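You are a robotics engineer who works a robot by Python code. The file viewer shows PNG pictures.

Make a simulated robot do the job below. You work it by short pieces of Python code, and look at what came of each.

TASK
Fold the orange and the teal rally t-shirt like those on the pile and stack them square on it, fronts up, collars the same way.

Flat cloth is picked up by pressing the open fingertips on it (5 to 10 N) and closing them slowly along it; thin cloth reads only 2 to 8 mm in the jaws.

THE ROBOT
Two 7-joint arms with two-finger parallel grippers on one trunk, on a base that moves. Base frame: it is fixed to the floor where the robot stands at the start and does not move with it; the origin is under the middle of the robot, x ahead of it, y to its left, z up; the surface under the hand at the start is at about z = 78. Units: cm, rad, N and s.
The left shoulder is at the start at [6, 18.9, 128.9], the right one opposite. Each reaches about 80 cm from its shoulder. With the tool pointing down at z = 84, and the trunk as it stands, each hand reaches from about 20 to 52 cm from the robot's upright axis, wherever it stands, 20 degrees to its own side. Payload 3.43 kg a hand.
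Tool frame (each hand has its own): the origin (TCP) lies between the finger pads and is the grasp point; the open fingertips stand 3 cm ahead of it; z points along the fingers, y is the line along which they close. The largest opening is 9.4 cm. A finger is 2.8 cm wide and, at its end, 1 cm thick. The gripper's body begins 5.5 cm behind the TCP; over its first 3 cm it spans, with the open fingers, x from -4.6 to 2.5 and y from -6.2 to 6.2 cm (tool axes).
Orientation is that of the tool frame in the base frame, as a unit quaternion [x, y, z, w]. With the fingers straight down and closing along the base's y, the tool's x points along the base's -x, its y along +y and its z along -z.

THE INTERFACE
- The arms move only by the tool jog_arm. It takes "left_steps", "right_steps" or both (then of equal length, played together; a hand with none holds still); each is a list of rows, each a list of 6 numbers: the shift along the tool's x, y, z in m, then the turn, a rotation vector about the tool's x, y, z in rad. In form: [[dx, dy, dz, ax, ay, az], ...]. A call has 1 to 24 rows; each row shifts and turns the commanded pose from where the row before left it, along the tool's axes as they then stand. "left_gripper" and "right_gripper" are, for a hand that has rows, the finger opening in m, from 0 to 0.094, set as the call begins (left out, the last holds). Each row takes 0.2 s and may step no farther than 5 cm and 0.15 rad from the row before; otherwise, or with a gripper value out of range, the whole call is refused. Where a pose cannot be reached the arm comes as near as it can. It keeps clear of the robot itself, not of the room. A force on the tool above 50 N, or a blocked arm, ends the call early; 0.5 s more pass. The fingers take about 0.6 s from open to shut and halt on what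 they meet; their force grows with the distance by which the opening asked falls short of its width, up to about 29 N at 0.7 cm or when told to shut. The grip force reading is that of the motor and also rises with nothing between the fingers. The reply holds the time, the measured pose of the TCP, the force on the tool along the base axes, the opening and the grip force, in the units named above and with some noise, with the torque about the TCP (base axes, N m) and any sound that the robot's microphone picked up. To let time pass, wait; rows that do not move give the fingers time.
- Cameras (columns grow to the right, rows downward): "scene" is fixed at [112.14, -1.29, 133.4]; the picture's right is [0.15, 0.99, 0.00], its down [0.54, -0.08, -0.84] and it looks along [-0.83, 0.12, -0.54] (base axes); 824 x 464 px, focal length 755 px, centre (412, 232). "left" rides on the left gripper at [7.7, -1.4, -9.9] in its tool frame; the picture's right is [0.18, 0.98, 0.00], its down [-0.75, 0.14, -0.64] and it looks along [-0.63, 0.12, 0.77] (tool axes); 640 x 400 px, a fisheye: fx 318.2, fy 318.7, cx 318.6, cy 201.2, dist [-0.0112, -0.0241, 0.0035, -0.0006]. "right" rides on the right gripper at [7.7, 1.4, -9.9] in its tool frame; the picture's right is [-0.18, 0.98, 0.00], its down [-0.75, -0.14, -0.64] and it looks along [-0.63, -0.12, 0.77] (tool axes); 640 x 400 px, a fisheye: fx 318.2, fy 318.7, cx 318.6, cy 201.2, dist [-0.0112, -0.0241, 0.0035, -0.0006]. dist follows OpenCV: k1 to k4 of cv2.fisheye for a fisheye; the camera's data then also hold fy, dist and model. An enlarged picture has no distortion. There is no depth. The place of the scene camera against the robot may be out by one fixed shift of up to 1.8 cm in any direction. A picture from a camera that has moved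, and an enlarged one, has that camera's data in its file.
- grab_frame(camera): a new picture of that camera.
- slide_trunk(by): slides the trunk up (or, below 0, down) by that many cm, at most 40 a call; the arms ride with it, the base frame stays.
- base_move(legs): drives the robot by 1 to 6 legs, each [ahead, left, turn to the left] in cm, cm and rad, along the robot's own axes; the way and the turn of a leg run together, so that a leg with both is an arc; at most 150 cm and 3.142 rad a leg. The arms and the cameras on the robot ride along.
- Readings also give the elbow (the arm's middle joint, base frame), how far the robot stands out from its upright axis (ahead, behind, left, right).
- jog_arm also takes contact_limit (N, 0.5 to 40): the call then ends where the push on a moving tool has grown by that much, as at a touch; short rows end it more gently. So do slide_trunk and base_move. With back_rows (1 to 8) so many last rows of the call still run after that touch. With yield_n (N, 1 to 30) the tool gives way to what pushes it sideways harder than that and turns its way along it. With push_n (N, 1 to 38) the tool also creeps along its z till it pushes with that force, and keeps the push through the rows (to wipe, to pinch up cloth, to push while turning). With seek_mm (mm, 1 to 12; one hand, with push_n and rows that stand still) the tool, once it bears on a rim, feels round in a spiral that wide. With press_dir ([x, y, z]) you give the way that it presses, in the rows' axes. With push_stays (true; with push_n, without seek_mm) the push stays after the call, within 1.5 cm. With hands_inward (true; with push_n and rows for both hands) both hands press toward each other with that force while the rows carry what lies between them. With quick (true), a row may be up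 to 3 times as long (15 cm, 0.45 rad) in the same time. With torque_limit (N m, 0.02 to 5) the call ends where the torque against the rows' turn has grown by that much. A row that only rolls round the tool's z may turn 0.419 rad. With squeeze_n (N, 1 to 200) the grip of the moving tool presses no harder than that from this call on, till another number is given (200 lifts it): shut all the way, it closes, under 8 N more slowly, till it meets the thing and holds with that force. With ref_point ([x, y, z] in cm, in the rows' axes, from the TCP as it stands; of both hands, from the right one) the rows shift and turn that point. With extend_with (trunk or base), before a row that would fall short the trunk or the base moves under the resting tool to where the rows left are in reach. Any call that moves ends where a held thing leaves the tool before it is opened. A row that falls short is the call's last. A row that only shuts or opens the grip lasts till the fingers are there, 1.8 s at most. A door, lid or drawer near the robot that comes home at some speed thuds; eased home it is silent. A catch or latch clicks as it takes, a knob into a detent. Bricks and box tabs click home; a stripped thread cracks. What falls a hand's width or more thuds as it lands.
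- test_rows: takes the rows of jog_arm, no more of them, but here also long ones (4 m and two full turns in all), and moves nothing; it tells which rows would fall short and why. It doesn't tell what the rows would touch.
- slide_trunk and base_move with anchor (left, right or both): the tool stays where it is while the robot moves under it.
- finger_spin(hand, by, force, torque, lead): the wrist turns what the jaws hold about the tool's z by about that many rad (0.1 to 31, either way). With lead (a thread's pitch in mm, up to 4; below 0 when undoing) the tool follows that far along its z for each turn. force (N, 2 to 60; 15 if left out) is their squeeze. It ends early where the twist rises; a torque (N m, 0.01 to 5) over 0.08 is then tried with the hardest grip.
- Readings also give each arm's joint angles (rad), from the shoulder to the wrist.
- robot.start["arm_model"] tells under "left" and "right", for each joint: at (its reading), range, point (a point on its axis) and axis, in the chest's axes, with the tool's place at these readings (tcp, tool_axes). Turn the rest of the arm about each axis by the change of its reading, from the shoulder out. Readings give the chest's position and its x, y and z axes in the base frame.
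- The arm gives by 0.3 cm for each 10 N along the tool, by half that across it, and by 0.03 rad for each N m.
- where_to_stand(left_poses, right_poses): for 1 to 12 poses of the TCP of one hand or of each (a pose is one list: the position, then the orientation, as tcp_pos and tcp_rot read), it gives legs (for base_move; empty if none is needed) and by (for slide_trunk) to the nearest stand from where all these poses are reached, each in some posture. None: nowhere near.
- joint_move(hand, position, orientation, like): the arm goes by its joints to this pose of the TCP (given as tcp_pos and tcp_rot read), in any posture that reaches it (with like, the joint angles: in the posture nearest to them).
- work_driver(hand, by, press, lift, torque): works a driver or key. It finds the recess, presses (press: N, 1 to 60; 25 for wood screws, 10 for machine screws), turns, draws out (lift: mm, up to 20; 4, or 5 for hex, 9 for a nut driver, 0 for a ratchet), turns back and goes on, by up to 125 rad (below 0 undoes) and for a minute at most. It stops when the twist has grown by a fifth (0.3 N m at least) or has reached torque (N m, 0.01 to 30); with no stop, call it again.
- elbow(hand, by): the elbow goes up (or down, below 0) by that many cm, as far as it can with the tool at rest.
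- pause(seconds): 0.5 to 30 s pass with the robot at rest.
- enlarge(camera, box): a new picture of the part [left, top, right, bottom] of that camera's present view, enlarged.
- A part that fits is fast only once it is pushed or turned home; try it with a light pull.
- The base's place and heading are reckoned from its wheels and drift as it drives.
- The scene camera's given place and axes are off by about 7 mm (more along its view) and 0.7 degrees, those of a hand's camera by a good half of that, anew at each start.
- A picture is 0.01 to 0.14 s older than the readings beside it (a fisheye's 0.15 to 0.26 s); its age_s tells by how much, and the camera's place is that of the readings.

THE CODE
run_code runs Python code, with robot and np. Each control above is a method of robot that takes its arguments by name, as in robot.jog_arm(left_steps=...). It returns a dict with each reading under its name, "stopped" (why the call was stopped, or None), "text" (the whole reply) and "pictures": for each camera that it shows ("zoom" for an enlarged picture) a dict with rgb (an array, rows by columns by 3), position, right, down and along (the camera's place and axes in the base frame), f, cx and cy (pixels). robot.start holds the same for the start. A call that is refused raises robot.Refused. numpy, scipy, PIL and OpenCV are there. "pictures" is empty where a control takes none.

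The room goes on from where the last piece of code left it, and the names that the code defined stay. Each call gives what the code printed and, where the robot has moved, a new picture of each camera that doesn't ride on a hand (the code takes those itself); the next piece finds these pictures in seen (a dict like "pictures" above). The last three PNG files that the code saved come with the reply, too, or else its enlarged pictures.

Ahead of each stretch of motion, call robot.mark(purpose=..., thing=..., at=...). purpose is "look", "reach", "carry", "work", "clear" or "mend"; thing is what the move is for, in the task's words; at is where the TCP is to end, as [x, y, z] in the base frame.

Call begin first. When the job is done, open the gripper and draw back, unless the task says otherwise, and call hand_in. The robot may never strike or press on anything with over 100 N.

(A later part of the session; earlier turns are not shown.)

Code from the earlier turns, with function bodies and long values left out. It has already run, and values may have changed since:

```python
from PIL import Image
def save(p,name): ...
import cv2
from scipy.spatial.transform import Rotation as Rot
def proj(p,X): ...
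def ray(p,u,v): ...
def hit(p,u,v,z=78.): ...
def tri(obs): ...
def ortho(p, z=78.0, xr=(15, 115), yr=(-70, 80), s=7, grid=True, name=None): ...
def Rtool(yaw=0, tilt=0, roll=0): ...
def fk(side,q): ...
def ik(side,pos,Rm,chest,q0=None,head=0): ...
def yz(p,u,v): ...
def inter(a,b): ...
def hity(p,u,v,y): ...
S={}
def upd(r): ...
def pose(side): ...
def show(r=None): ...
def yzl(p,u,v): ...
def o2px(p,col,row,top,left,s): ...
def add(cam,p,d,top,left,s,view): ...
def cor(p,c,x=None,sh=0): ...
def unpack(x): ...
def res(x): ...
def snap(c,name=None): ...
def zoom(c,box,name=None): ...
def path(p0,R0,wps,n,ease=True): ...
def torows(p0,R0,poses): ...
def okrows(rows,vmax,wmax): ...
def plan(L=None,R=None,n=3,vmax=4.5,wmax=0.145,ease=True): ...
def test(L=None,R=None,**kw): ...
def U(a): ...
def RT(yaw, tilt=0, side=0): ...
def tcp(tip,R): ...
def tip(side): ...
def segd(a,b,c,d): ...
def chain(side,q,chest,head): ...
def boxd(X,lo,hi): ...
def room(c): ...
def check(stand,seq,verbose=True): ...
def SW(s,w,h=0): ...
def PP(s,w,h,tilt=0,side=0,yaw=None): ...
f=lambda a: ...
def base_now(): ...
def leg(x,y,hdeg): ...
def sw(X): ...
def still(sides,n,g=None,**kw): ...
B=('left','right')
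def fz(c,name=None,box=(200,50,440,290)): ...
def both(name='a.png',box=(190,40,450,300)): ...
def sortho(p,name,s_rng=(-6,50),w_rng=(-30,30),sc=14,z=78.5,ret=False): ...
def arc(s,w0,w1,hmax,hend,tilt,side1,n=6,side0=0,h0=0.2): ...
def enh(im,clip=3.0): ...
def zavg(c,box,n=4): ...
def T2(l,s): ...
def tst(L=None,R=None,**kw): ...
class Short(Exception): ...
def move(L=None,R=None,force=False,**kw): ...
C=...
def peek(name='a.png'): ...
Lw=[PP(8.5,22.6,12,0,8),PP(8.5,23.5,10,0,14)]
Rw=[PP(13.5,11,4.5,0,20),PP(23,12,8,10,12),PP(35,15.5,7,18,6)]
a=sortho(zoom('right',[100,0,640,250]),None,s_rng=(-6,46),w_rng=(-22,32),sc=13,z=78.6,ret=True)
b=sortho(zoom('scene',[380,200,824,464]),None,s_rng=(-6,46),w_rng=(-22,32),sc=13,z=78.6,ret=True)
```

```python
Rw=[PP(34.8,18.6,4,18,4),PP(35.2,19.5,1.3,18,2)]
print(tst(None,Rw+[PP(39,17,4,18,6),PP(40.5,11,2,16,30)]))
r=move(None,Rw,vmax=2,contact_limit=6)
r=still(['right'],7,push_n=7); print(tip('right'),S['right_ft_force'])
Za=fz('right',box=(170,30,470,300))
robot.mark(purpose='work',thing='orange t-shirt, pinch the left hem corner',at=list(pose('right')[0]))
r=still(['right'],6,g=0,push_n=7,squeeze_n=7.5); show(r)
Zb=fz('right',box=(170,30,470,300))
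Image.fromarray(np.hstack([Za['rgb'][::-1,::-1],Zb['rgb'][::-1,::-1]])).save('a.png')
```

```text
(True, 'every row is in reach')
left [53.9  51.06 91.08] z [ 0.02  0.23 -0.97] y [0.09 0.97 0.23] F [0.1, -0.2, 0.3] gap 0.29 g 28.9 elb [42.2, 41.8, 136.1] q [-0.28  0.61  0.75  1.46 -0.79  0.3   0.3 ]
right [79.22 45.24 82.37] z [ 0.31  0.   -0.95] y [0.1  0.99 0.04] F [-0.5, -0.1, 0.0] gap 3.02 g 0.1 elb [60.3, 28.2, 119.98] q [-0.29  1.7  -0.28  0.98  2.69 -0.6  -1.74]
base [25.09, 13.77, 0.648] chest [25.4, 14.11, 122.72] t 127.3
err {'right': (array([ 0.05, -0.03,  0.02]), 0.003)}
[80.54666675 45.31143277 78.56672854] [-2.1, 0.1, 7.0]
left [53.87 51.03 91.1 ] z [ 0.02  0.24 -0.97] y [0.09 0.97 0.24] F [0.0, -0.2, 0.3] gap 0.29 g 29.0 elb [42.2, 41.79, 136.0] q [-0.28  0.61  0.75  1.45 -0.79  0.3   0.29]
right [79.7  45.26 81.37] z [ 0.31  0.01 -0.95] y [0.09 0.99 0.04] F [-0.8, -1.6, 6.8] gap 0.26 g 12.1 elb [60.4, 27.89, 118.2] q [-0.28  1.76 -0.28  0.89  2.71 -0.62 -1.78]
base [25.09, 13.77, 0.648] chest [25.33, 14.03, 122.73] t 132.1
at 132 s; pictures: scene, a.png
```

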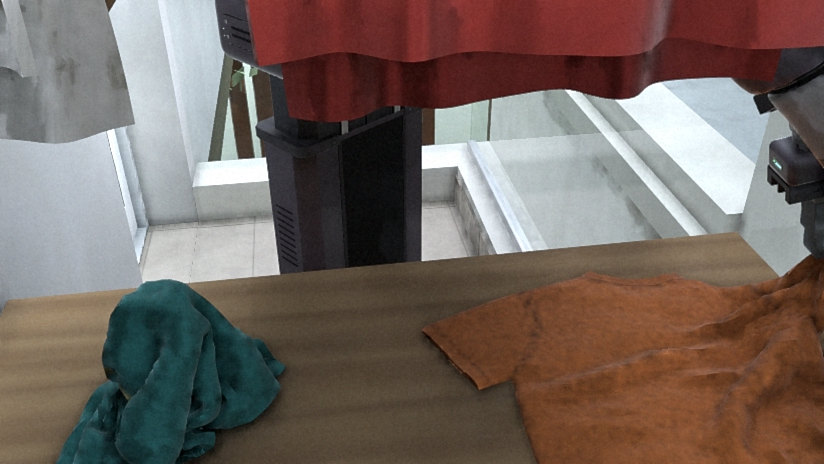

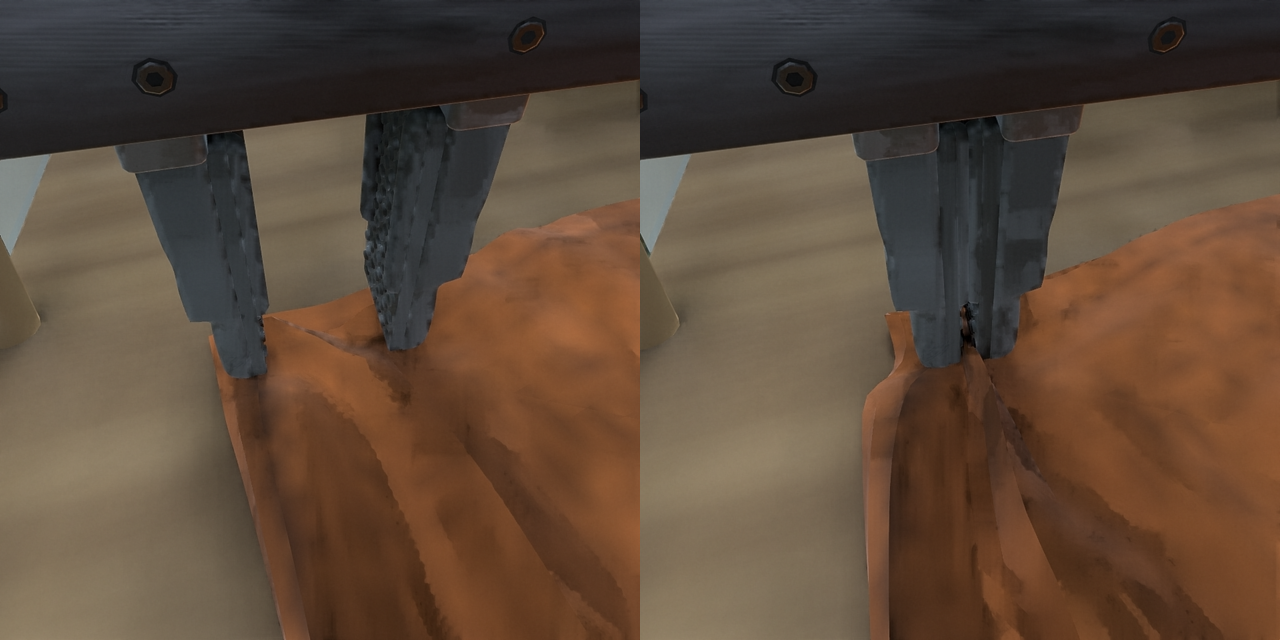

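```python
Lw=[PP(8.3,22.5,11.0,0,12),PP(8.0,21.0,12.5,0,8)]
Rw=[PP(37.5,18.3,2.2,18,4),PP(41.6,17.0,3.6,18,6)]
robot.mark(purpose='work',thing='orange t-shirt, fold the left side in',at=list(Rw[-1][0]))
r=move(Lw,Rw,vmax=1.8,squeeze_n=200)
a=sortho(zoom('right',[40,0,560,250]),None,s_rng=(-6,46),w_rng=(-22,32),sc=13,z=78.6,ret=True)
b=sortho(zoom('scene',[380,200,824,464]),None,s_rng=(-6,46),w_rng=(-22,32),sc=13,z=78.6,ret=True)
Image.fromarray(np.hstack([a,b])).save('a.png')
Image.fromarray(np.hstack([snap(c)['rgb'][::-1,::-1] for c in B])).save('b.png')
```

```text
left [53.18 48.88 93.63] z [ 0.01  0.14 -0.99] y [0.1  0.99 0.14] F [0.9, -0.3, -0.2] gap 0.29 g 29.5 elb [41.81, 41.69, 139.1] q [-0.28  0.6   0.57  1.65 -0.47  0.28 -0.01]
right [85.2  41.9  84.31] z [ 0.32  0.08 -0.95] y [0.09 0.99 0.11] F [-1.2, 0.4, 0.2] gap 0.26 g 12.6 elb [63.79, 25.4, 121.9] q [-0.15  1.63 -0.26  1.03  2.75 -0.48 -1.91]
base [25.09, 13.77, 0.648] chest [25.42, 14.07, 122.73] t 133.8
err {'left': (array([ 0.06, -0.04, -0.04]), 0.003), 'right': (array([-0.08, -0.08, -0.33]), 0.006)}
at 134 s; pictures: scene, a.png, b.png
```

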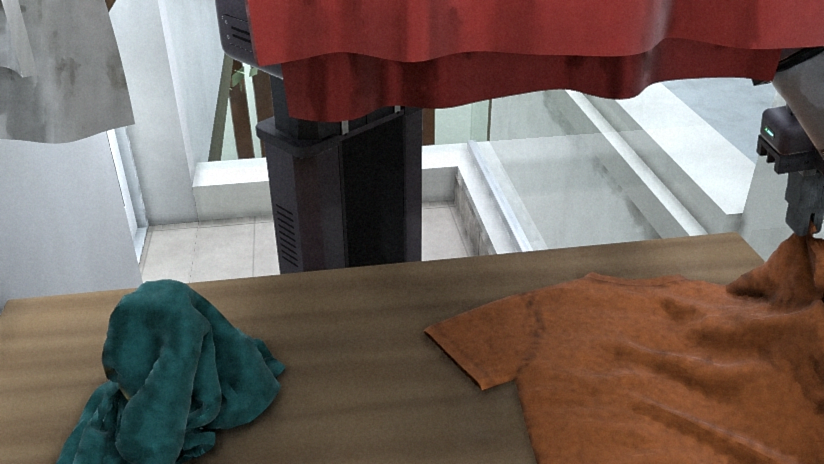

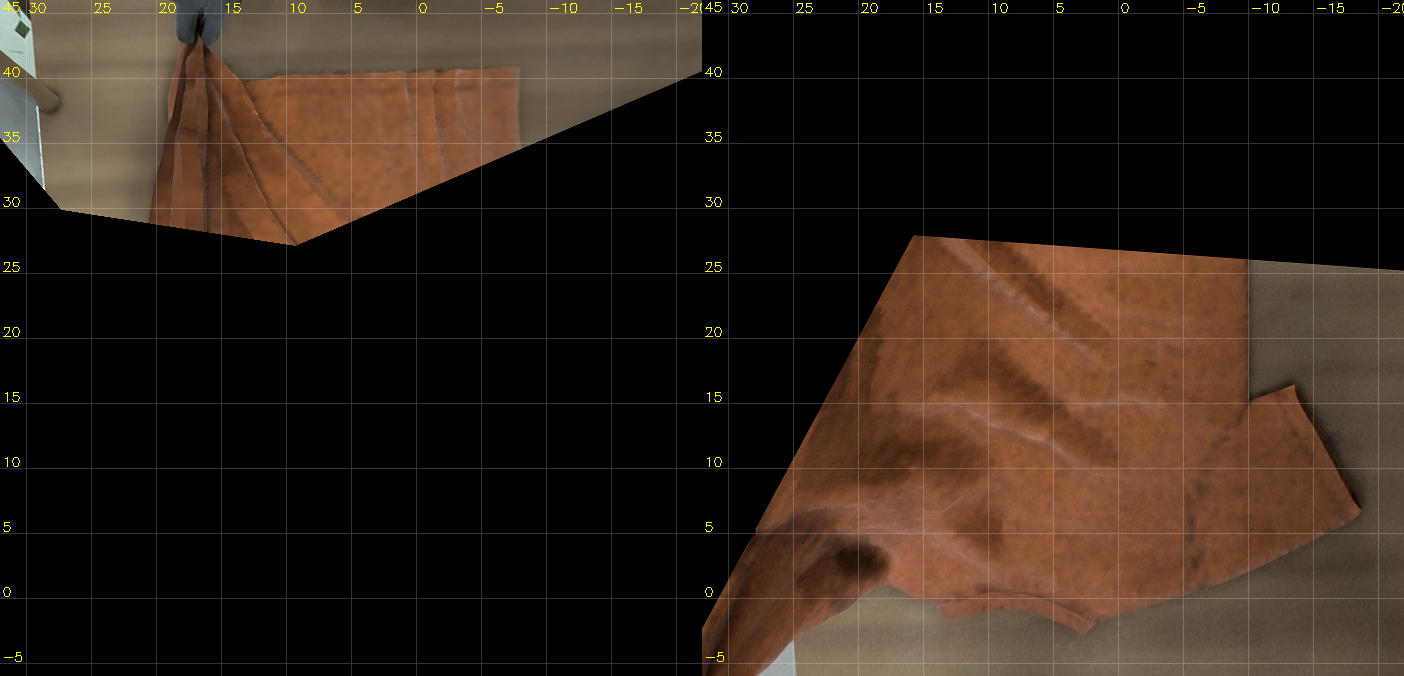

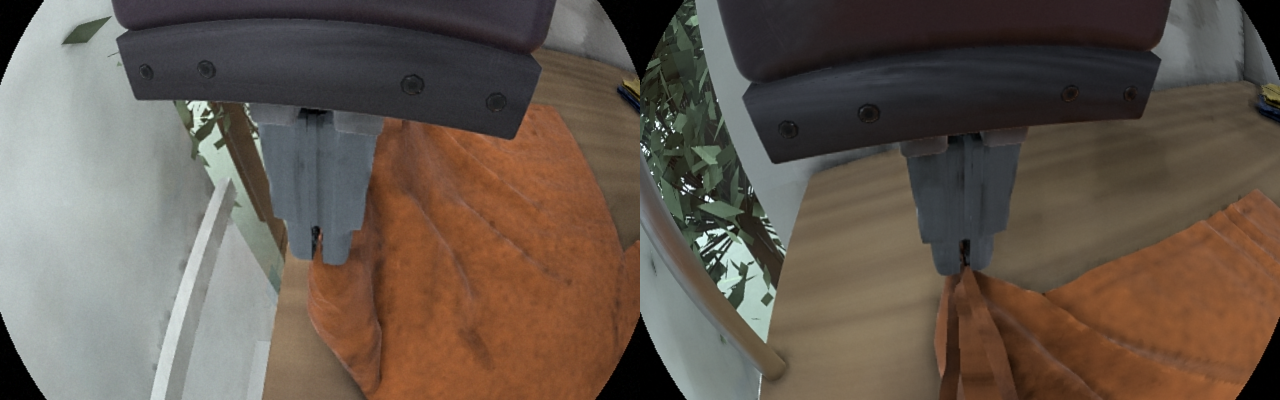

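```python
Lw=[PP(8.2,14,13.3,0,10),PP(8.3,5.5,10.3,0,18),PP(8.4,0.9,2.2,0,28)]
Rw=[PP(41.2,15.3,3.7,18,14),PP(40.9,13.0,3.1,17,24),PP(40.7,11.9,1.9,16,32)]
r=move(Lw,Rw,vmax=2.5,wmax=0.08)
a=sortho(snap('left'),None,s_rng=(-6,26),w_rng=(-10,22),sc=18,z=78.9,ret=True)
b=sortho(snap('right'),None,s_rng=(14,46),w_rng=(-10,22),sc=18,z=78.9,ret=True)
Image.fromarray(np.hstack([a,b])).save('a.png')
Image.fromarray(np.hstack([snap(c)['rgb'][::-1,::-1] for c in B])).save('b.png')
```

```text
left [51.51 27.93 83.02] z [ 0.04  0.47 -0.88] y [0.09 0.88 0.47] F [0.4, -0.1, 0.2] gap 0.29 g 28.9 elb [41.81, 22.2, 127.2] q [-1.07  0.76  1.06  1.09 -0.92  0.6   1.19]
right [83.97 35.7  82.52] z [ 0.33  0.47 -0.82] y [0.08 0.85 0.52] F [-0.7, 0.5, 0.0] gap 0.26 g 12.8 elb [68.2, 20.1, 124.89] q [ 0.07  1.47 -0.13  1.52  2.5   0.37 -1.71]
base [25.09, 13.77, 0.648] chest [25.42, 13.93, 122.72] t 138.3
err {'left': (array([-0.02,  0.05, -0.03]), 0.003), 'right': (array([ 0.08, -0.05, -0.03]), 0.008)}
at 138 s; pictures: scene, a.png, b.png
```

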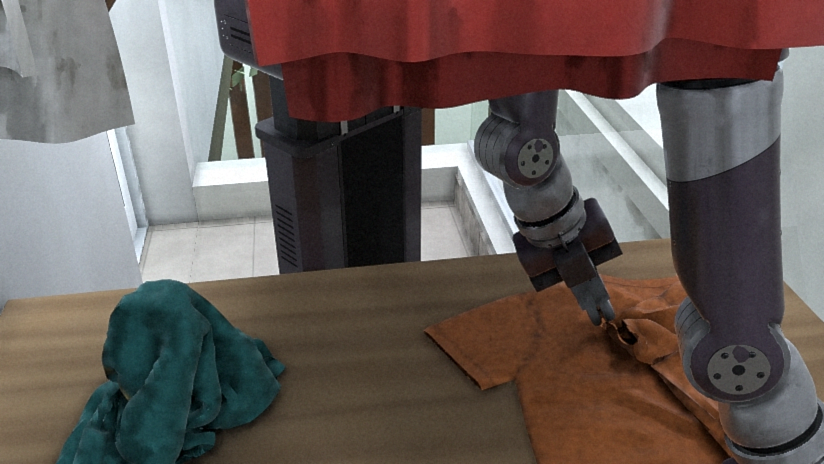

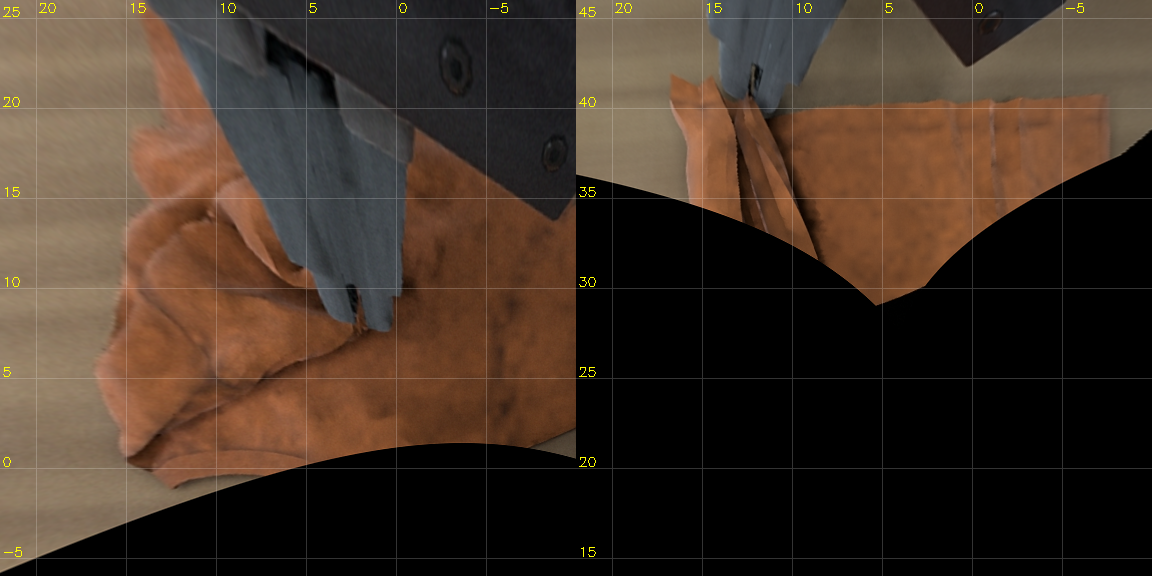

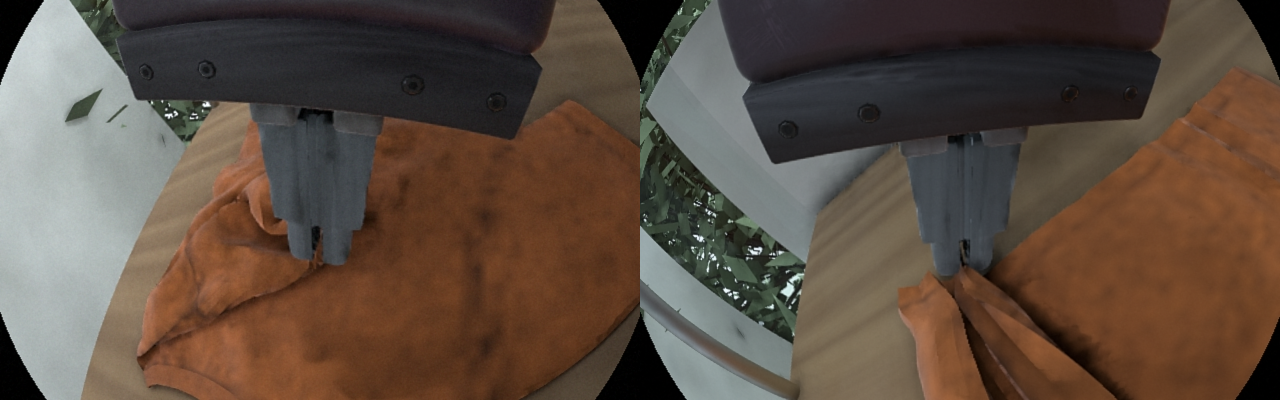

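```python
Lw=[PP(8.4,0.2,3.0,0,28),PP(8.0,-3,7,0,16),PP(7.0,-8,11,0,3)]
Rw=[PP(40.7,11.0,2.8,16,30),PP(39.5,6,6,18,16),PP(37,0,9,20,2)]
robot.mark(purpose='clear',thing='orange t-shirt, left side',at=list(Lw[-1][0]))
r=move(Lw,Rw,gl=3.0,gr=3.0,vmax=2.5)
a=sortho(zoom('left',[200,0,640,300]),None,s_rng=(-6,46),w_rng=(-22,24),sc=14,z=78.9,ret=True)
b=sortho(zoom('right',[100,0,600,250]),None,s_rng=(-6,46),w_rng=(-22,24),sc=14,z=78.9,ret=True)
Image.fromarray(np.hstack([a,b])).save('a.png')
Image.fromarray(np.hstack([snap(c)['rgb'][::-1,::-1] for c in B])).save('b.png')
```

```text
Traceback (most recent call last):
  File "code67", line 5, in <module>
    r=move(Lw,Rw,gl=3.0,gr=3.0,vmax=2.5)
  File "code60", line 13, in move
    if not ok and not force: raise Short(t)
                             ^^^^^^^^^^^^^^
Short: left hand would fall short: row 6, 7 (row 6: the arm would meet the robot's body; short by 0.6 cm and 0.017 rad; the last pose is in reach with the trunk moved by 5.0 cm; with extend_with the robot looks for a place from which the rows are in reach)
at 138 s; pictures: scene
```

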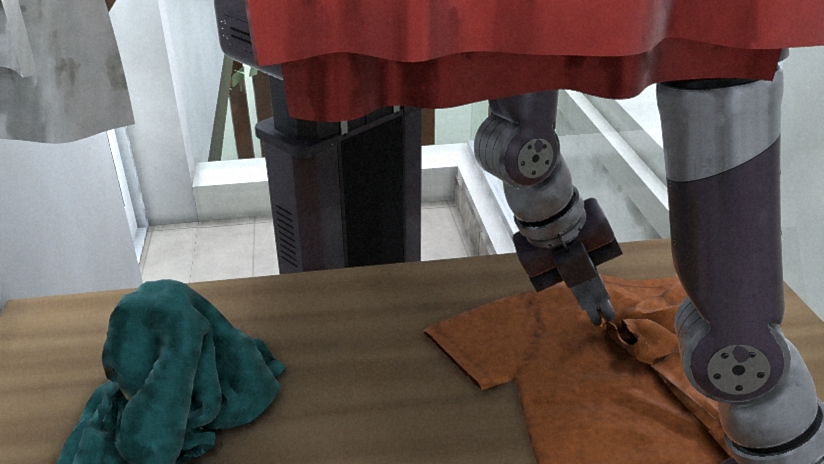

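```python
Lw=[PP(8.4,0.3,3.0,0,27),PP(8.4,-1,6,0,14),PP(8.4,-4,9.5,0,-3)]
robot.mark(purpose='clear',thing='orange t-shirt, left side',at=list(Lw[-1][0]))
r=move(Lw,Rw,gl=3.0,gr=3.0,vmax=2.5)
a=sortho(zoom('left',[200,0,640,300]),None,s_rng=(-6,46),w_rng=(-22,24),sc=14,z=78.9,ret=True)
b=sortho(zoom('right',[100,0,600,250]),None,s_rng=(-6,46),w_rng=(-22,24),sc=14,z=78.9,ret=True)
Image.fromarray(np.hstack([a,b])).save('a.png')
Image.fromarray(np.hstack([snap(c)['rgb'][::-1,::-1] for c in B])).save('b.png')
```

```text
left [51.22 24.51 90.63] z [-0.   -0.05 -1.  ] y [ 0.09  0.99 -0.05] F [-0.2, -0.2, 0.1] gap 2.99 g 0.0 elb [42.82, 27.28, 137.49] q [-0.86  0.58  0.69  1.69  0.25  0.18 -0.13]
right [79.07 25.7  89.93] z [ 0.34  0.01 -0.94] y [0.09 1.   0.04] F [-0.3, 0.1, 0.1] gap 2.96 g 0.1 elb [58.39, 15.4, 131.19] q [ 0.    0.41  1.33  0.87  2.44 -0.32 -1.75]
base [25.08, 13.77, 0.648] chest [25.39, 13.92, 122.26] t 141.4
err {'left': (array([ 0.  , -0.05, -0.07]), 0.007), 'right': (array([ 0.05,  0.  , -0.09]), 0.009)}
at 141 s; pictures: scene, a.png, b.png
```

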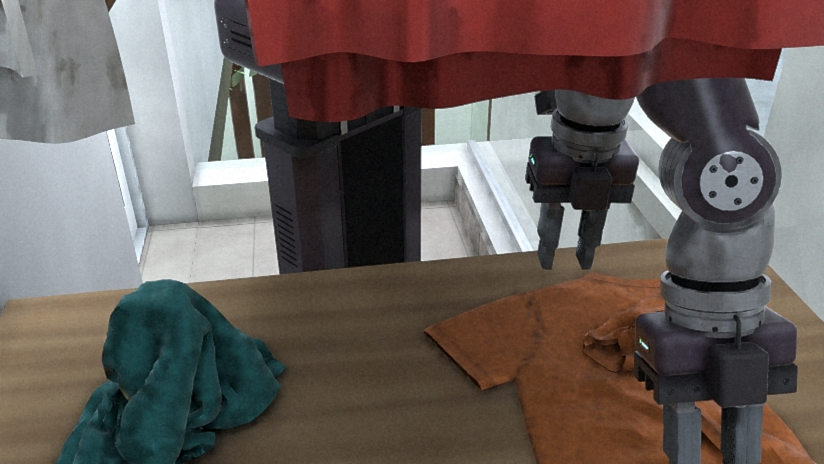

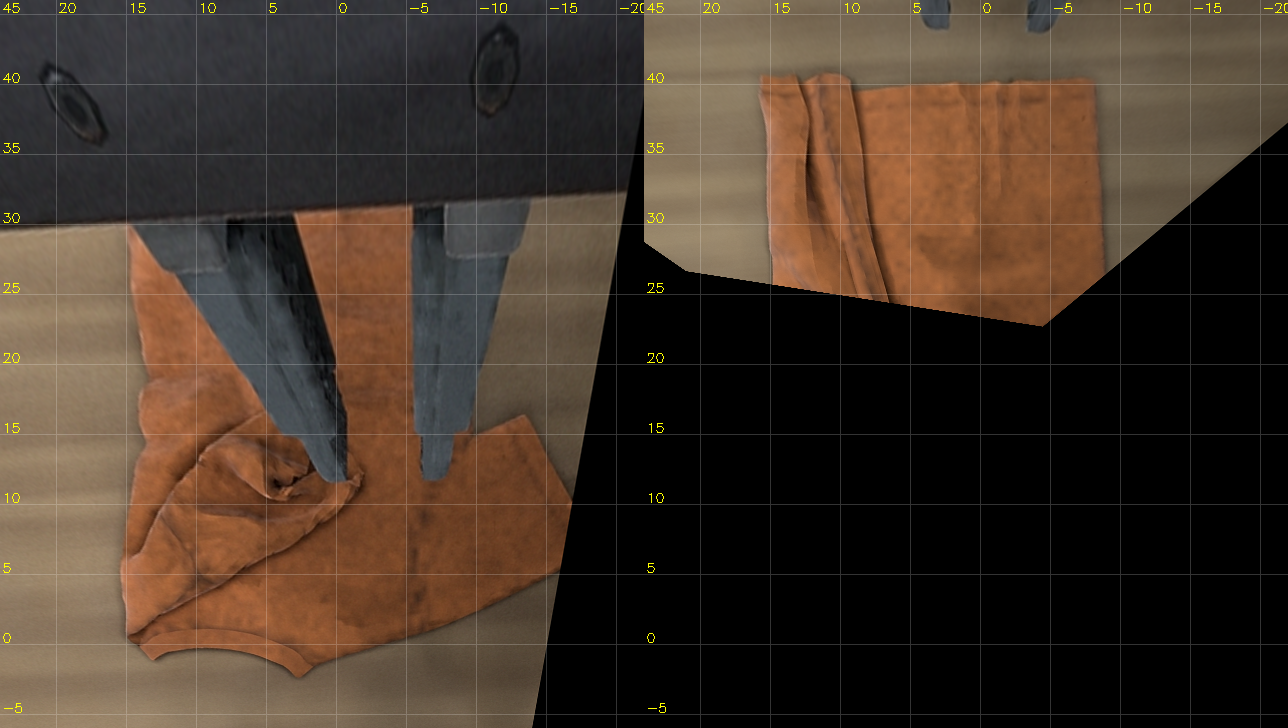

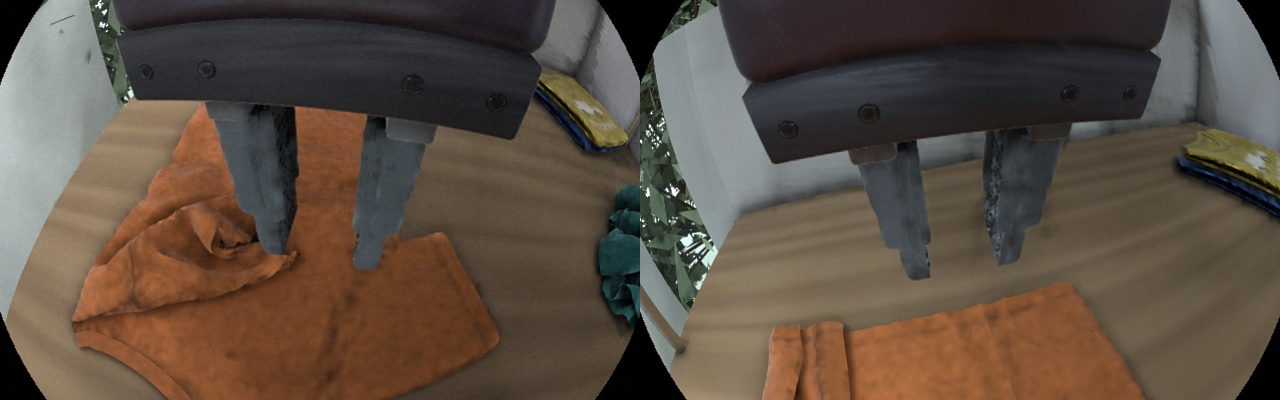

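```python
Pl=snap('left'); Pr=snap('right'); Ps=snap('scene')
print('Rt',sw(hit(Pl,639-499,399-340,78.5)),sw(hit(Ps,423,330,78.5)),'Rc',sw(hit(Pl,639-446,399-232,78.5)),'Rh',sw(hit(Pr,639-433,399-282,78.5)))
def emu(stand,W):
    if W is None: return None
    p,h=base_now(); dh=h-np.radians(stand[2]); Rz=Rot.from_euler('z',dh)
    dz=S['chest position'][2]-stand[3]
    return [(Rz.apply(w[0]-[stand[0],stand[1],0])+[p[0],p[1],dz],Rz*w[1]) for w in W]
LR=[PP(6.4,-15.9,5),PP(6.4,-15.9,0.2)]+arc(6.4,-15.9,11.3,10.5,2.8,0,-28)
RR=[PP(39.3,-5.9,5,16),PP(39.3,-5.9,0.4,16)]+arc(39.3,-5.9,2.2,3,2,16,-26)
for st in [(25.1,13.8,37,122.3),(21,15,32,122.3),(19,15,30,122.3),(19,16,25,122.3),(17,15,33,122.3)]:
    print(st,tst(emu(st,LR),emu(st,RR)))
```

```text
Rt [  7.2 -18.6] [  6.6 -18.7] Rc [ 16.7 -14. ] Rh [40.4 -8.5]
(25.1, 13.8, 37, 122.3) (False, "left hand would fall short: row 4, 5, 6, 7, 8, 9, 10, 11, 12, 13 (row 4: the arm would meet the robot's body; short by 2.0 cm and 0.0 rad; another posture of the arm reaches the last pose; with extend_with the robot looks for a place from which the rows are in reach)")
(21, 15, 32, 122.3) (True, 'every row is in reach')
(19, 15, 30, 122.3) (False, 'right hand would fall short: row 17, 18 (row 17: the arm is stretched; short by 0.5 cm and 0.017 rad; the last pose is in reach with the trunk moved by -5.0 cm; with extend_with the robot looks for a place from which the rows are in reach)')
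(19, 16, 25, 122.3) (False, 'right hand would fall short: row 15, 16 (row 15: the arm is stretched; short by 0.9 cm and 0.035 rad; the last pose is in reach with the trunk moved by -10.0 cm; with extend_with the robot looks for a place from which the rows are in reach)')
(17, 15, 33, 122.3) (False, 'right hand would fall short: row 16, 17 (row 16: the arm is stretched; short by 0.7 cm and 0.035 rad; the last pose is in reach with the trunk moved by -5.0 cm; with extend_with the robot looks for a place from which the rows are in reach)')
at 141 s; pictures: scene
```

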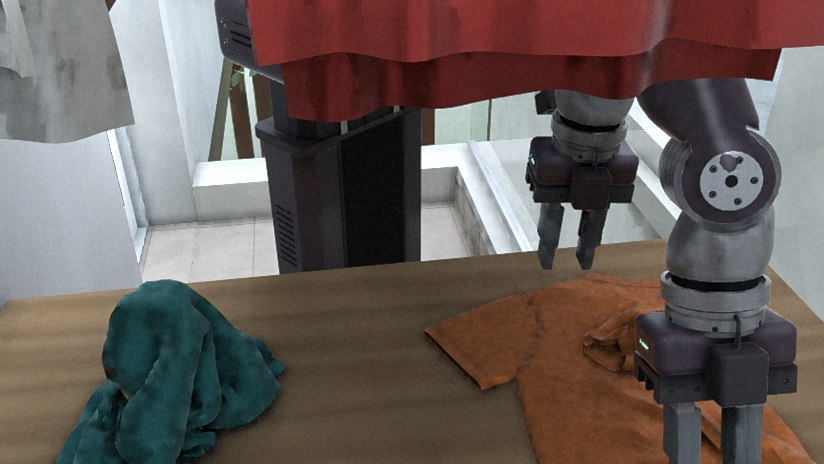

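```python
robot.mark(purpose='reach',thing='orange t-shirt, right sleeve and hem corner',at=list(PP(6.8,-16,3)[0]))
r=upd(robot.base_move(legs=[leg(21,15,32)])); show(r)
r=move([PP(6.6,-14,6),PP(6.8,-16.1,2.5)],[PP(38,-5,5,17),PP(39.2,-6.0,2.8,16)],gl=2.7,gr=2.9,vmax=3)
Zs=both('b.png',box=(150,0,490,300))
a=sortho(snap('left'),None,s_rng=(-2,20),w_rng=(-24,-2),sc=26,z=78.5,ret=True)
b=sortho(snap('right'),None,s_rng=(26,48),w_rng=(-14,8),sc=26,z=78.5,ret=True)
Image.fromarray(np.hstack([a,b])).save('a.png')
```

```text
left [47.8  23.45 90.75] z [-0.   -0.05 -1.  ] y [ 0.18  0.98 -0.05] F [0.0, -0.1, 0.3] gap 2.99 g 0.1 elb [39.8, 26.9, 137.61] q [-0.86  0.57  0.69  1.69  0.25  0.19 -0.12]
right [75.61 22.23 90.06] z [ 0.35 -0.02 -0.94] y [0.17 0.98 0.04] F [-0.5, 0.3, 0.1] gap 2.96 g 0.2 elb [54.28, 13.71, 131.2] q [ 0.    0.4   1.33  0.87  2.44 -0.31 -1.75]
base [21.21, 15.44, 0.565] chest [21.08, 15.19, 122.25] t 142.8
left [48.58 12.5  83.66] z [-0.01  0.   -1.  ] y [0.1 1.  0. ] F [-0.2, -0.1, 0.3] gap 2.68 g 0.0 elb [40.1, 18.1, 129.9] q [-1.15  0.93  0.5   1.45 -0.    0.26  0.5 ]
right [81.   19.57 83.79] z [ 0.28 -0.03 -0.96] y [ 0.09  1.   -0.  ] F [-0.2, 0.3, 0.1] gap 2.96 g 0.0 elb [60.19, 13.29, 125.81] q [ 0.13  0.82  0.96  0.83  2.66 -0.31 -2.17]
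base [21.21, 15.44, 0.565] chest [21.3, 15.07, 121.38] t 144.6
err {'left': (array([ 0.11, -0.01, -0.04]), 0.007), 'right': (array([ 0.14, -0.02, -0.09]), 0.002)}
at 145 s; pictures: scene, b.png, a.png
```

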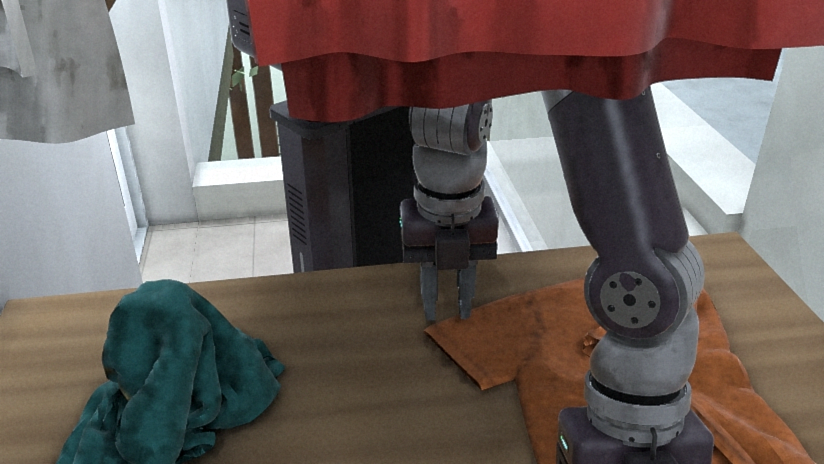

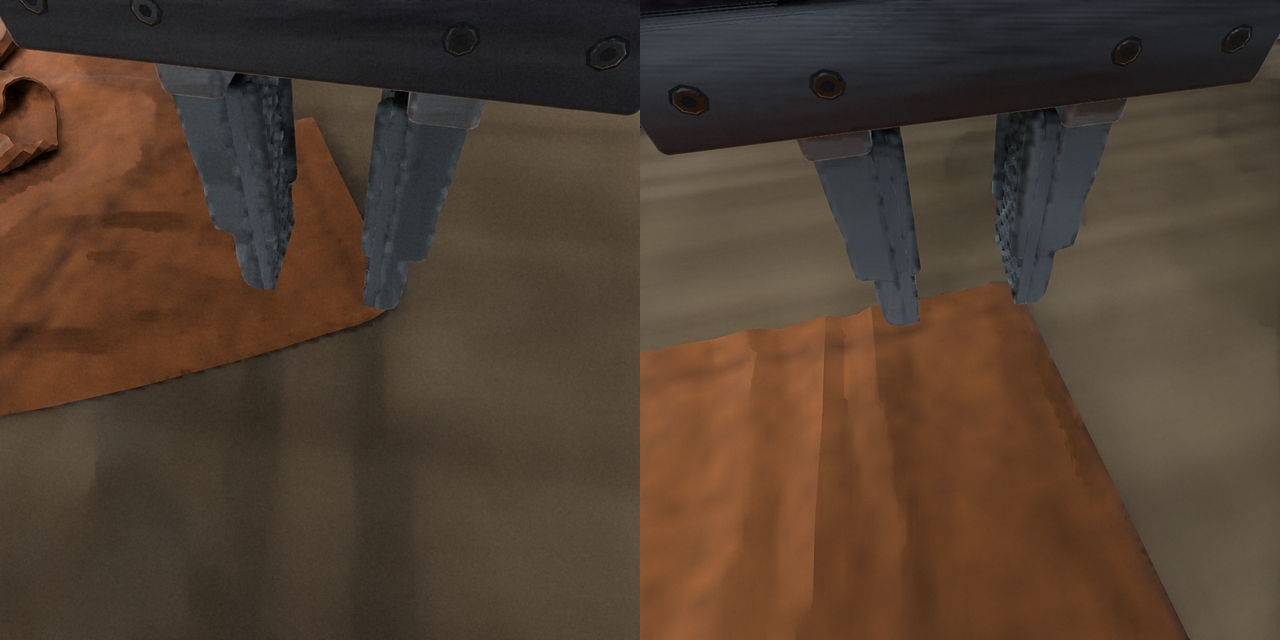

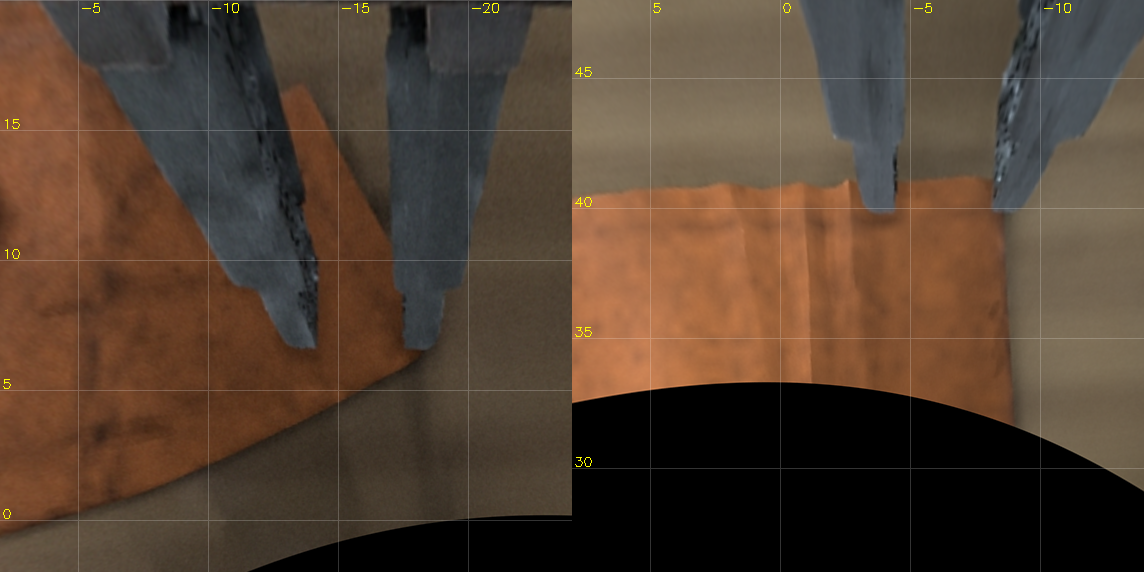

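```python
r=move([PP(7.0,-16.25,0.85)],[PP(40.3,-6.1,1.15,16)],vmax=1.5,quiet=True)
r=still(B,7,push_n=7); print(tip('left'),S['left_ft_force'],tip('right'),S['right_ft_force'])
Za=both('a.png')
robot.mark(purpose='work',thing='orange t-shirt, pinch the right edge',at=list(pose('left')[0]))
r=still(B,6,g=0,push_n=7,squeeze_n=7.5); show(r)
Zs=both('b.png')
a=sortho(zoom('scene',[380,200,824,464]),None,s_rng=(-6,46),w_rng=(-22,24),sc=14,z=78.7,ret=True)
b=sortho(zoom('right',[100,0,640,250]),None,s_rng=(-6,46),w_rng=(-22,24),sc=14,z=78.8,ret=True)
Image.fromarray(np.hstack([a,b])).save('c.png'); print(sw(tip('left')),sw(tip('right')))
```

```text
[48.7022722  12.28541632 78.33002999] [-1.5, -0.6, 7.7] [82.98624951 19.22595974 78.50131868] [-1.4, -0.3, 7.1]
left [48.72 12.28 81.34] z [ 0.01 -0.01 -1.  ] y [ 0.09  1.   -0.01] F [-0.2, -0.6, 6.8] gap 0.18 g 12.7 elb [40.49, 17.8, 127.79] q [-1.16  1.    0.51  1.4  -0.    0.22  0.51]
right [82.28 19.36 81.38] z [ 0.27 -0.03 -0.96] y [0.1 1.  0. ] F [-1.0, 1.1, 7.0] gap 0.47 g 8.7 elb [61.4, 13.3, 123.19] q [ 0.15  0.97  0.87  0.78  2.69 -0.31 -2.22]
base [21.21, 15.44, 0.565] chest [21.2, 15.07, 121.4] t 150.7
[  7.1 -16.3] [40.6 -6.1]
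at 151 s; pictures: scene, a.png, b.png, c.png
```

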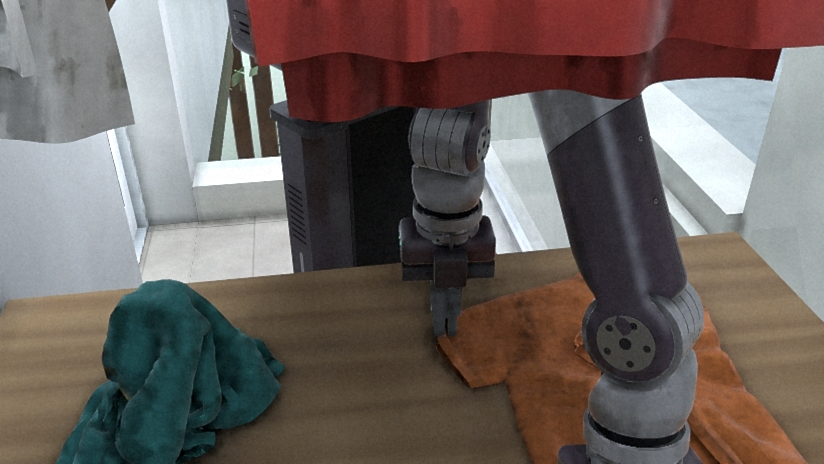

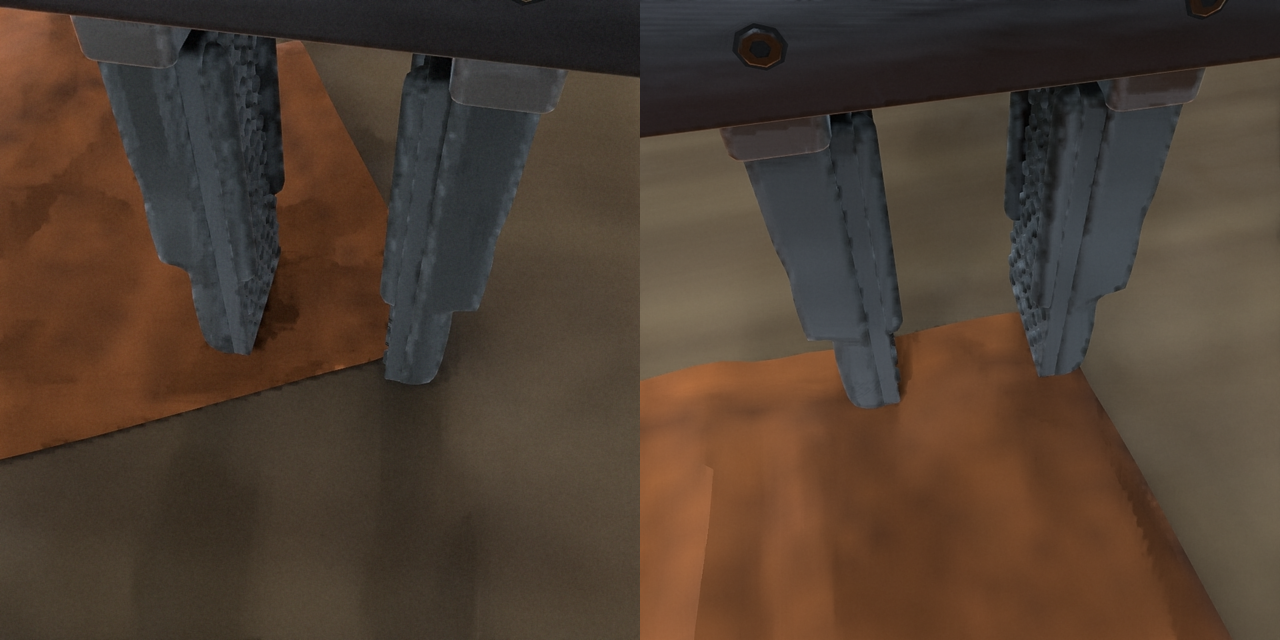

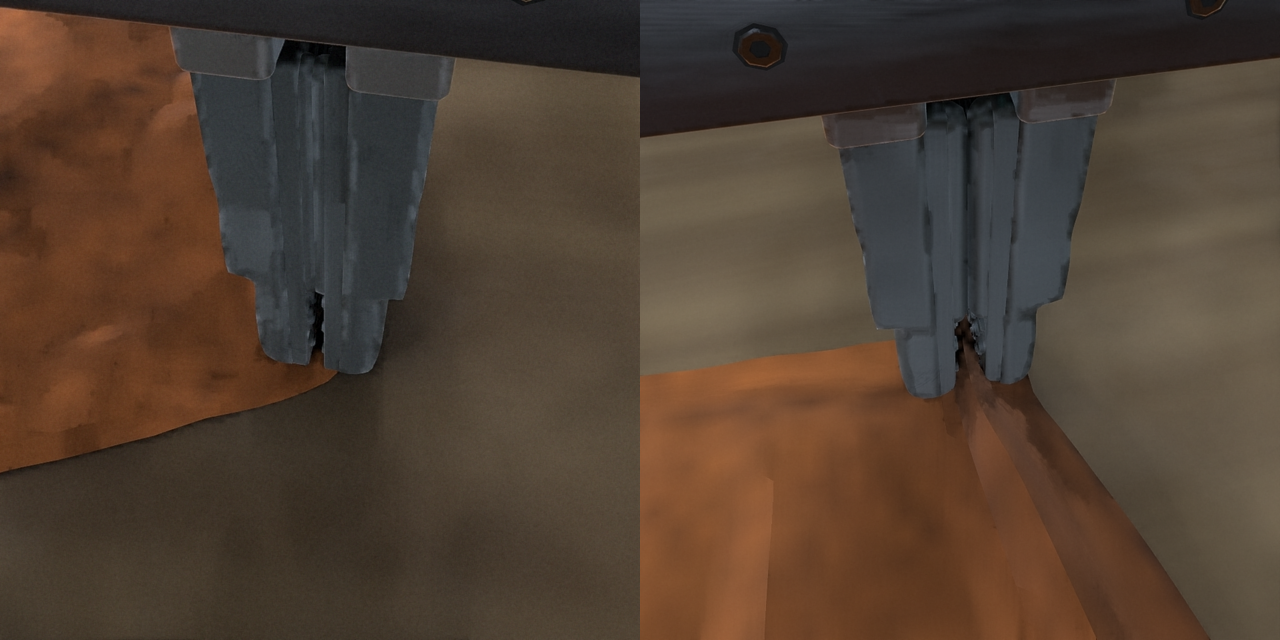

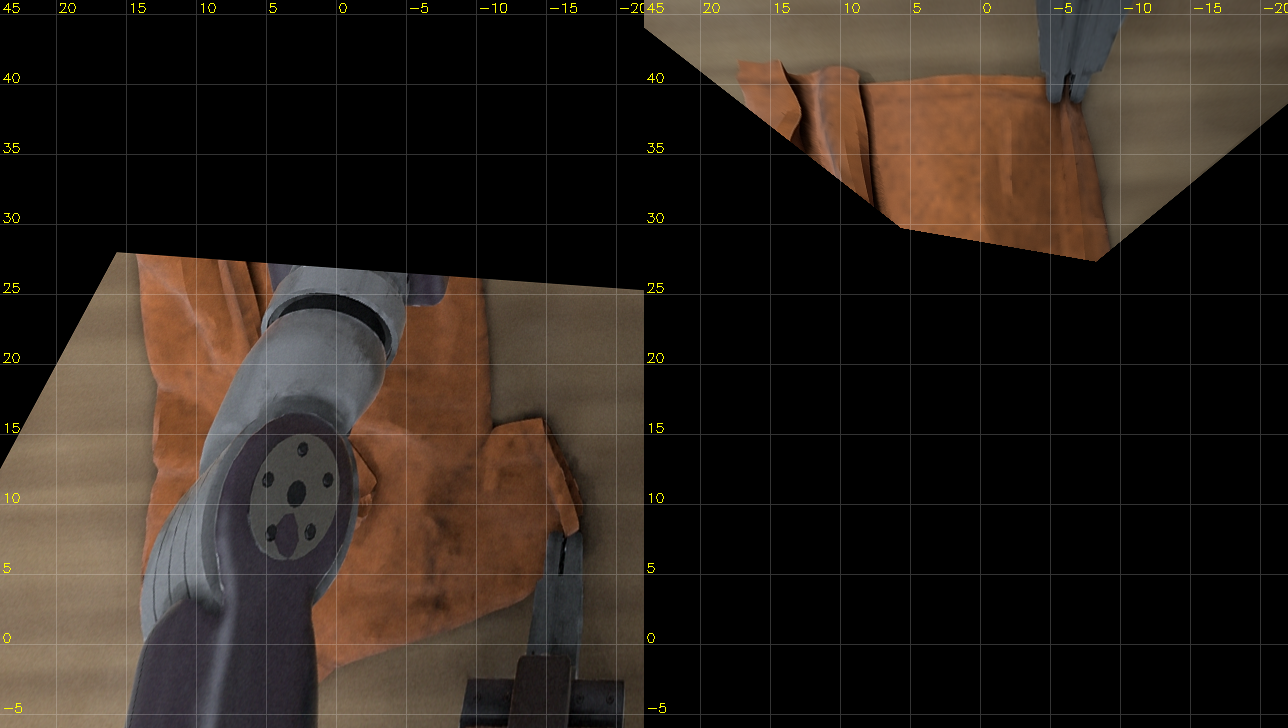

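```python
Lw=arc(7.2,-16.3,9.0,10.3,3.4,0,-28); Rw=arc(40.3,-6.1,2.0,3.2,2.2,16,-26,h0=0.5)
robot.mark(purpose='work',thing='orange t-shirt, fold the right side in',at=list(Lw[-1][0]))
r=move(Lw,Rw,vmax=2.5,wmax=0.07,squeeze_n=14)
a=sortho(snap('left'),None,s_rng=(-6,26),w_rng=(-12,20),sc=18,z=79.0,ret=True)
b=sortho(snap('right'),None,s_rng=(14,46),w_rng=(-12,20),sc=18,z=78.9,ret=True)
Image.fromarray(np.hstack([a,b])).save('a.png')
Image.fromarray(np.hstack([snap(c)['rgb'][::-1,::-1] for c in B])).save('b.png')
```

```text
left [51.29 38.92 84.05] z [-0.05 -0.46 -0.89] y [ 0.08  0.88 -0.46] F [-0.2, 0.2, 0.2] gap 0.18 g 12.5 elb [41.3, 44.1, 127.49] q [-0.19  0.82  0.86  1.15  0.72  0.68 -1.11]
right [82.73 28.74 82.65] z [ 0.24 -0.45 -0.86] y [ 0.08  0.89 -0.44] F [-0.2, 0.2, 0.1] gap 0.42 g 13.5 elb [59.19, 22.0, 113.4] q [-0.15  1.63  0.2   0.34  2.57 -1.16 -2.12]
base [21.21, 15.44, 0.565] chest [21.34, 15.26, 121.39] t 155.7
err {'left': (array([-0.08,  0.06, -0.2 ]), 0.009), 'right': (array([-0.09,  0.03, -0.34]), 0.006)}
at 158 s; pictures: scene, a.png, b.png
```

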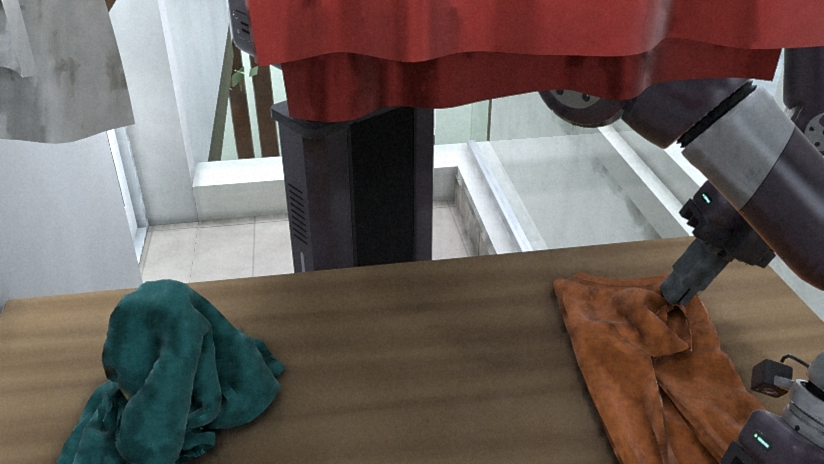

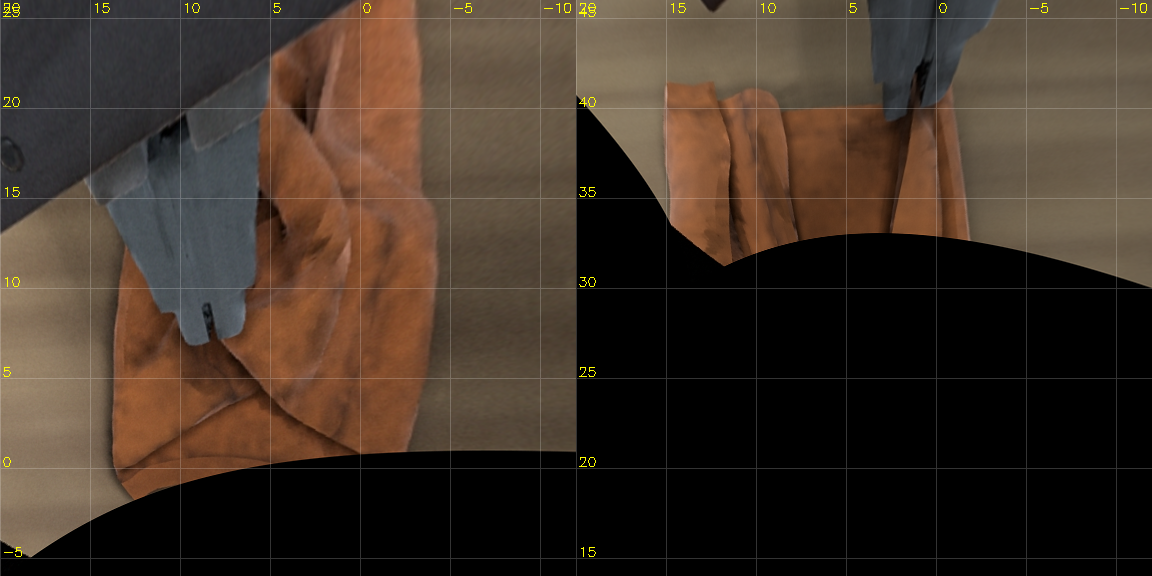

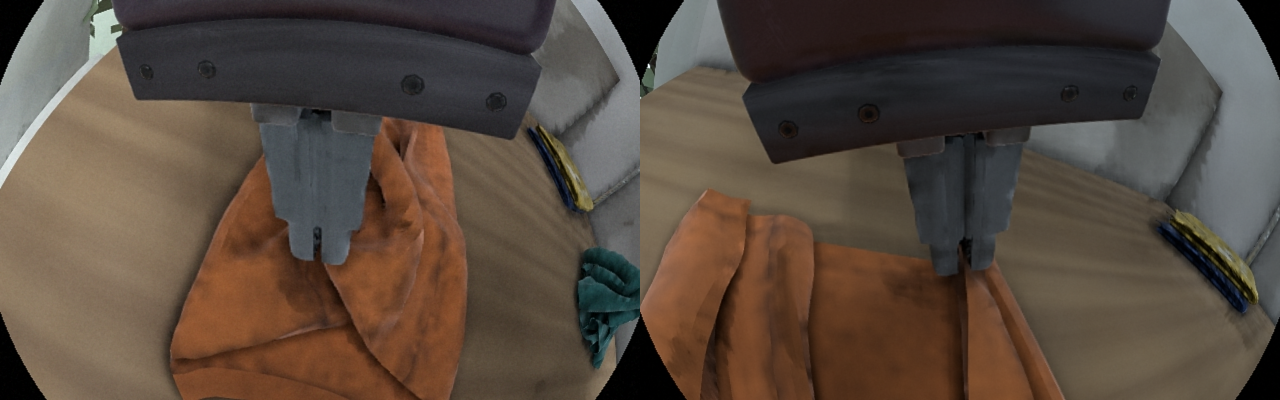

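```python
Lw=[PP(7.2,9.6,4.0,0,-27),PP(6.5,11,7.5,0,-15),PP(4,11,11,0,0)]
Rw=[PP(40.3,2.5,2.9,16,-25),PP(39.5,4,6,17,-14),PP(36,3,9.5,20,0)]
robot.mark(purpose='clear',thing='orange t-shirt, right side',at=list(Lw[-1][0]))
r=move(Lw,Rw,gl=3.0,gr=3.0,vmax=2.5)
a=sortho(zoom('left',[120,0,520,300]),None,s_rng=(-8,46),w_rng=(-10,22),sc=14,z=79.2,ret=True)
b=sortho(zoom('right',[100,0,600,250]),None,s_rng=(-8,46),w_rng=(-10,22),sc=14,z=79.0,ret=True)
c=sortho(zoom('scene',[480,200,824,464]),None,s_rng=(-8,46),w_rng=(-10,22),sc=14,z=79.0,ret=True)
Image.fromarray(np.hstack([a,b,c])).save('a.png')
Image.fromarray(np.hstack([snap(c)['rgb'][::-1,::-1] for c in B])).save('b.png')
```

```text
left [48.26 39.76 92.18] z [-0.   -0.01 -1.  ] y [ 0.09  1.   -0.01] F [0.1, -0.4, 0.3] gap 2.99 g 0.1 elb [38.29, 38.1, 138.61] q [-0.39  0.41  0.83  1.66  0.02  0.24 -0.28]
right [78.27 28.72 90.62] z [ 0.34 -0.03 -0.94] y [ 0.1  1.  -0. ] F [-0.2, 0.3, 0.0] gap 3.02 g 0.0 elb [55.8, 17.49, 129.61] q [-0.1   0.63  1.05  0.79  2.6  -0.47 -1.92]
base [21.21, 15.44, 0.565] chest [21.29, 15.2, 121.67] t 160.5
err {'left': (array([ 0.02,  0.01, -0.02]), 0.006), 'right': (array([-0.05, -0.15,  0.1 ]), 0.005)}
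at 161 s; pictures: scene, a.png, b.png
```

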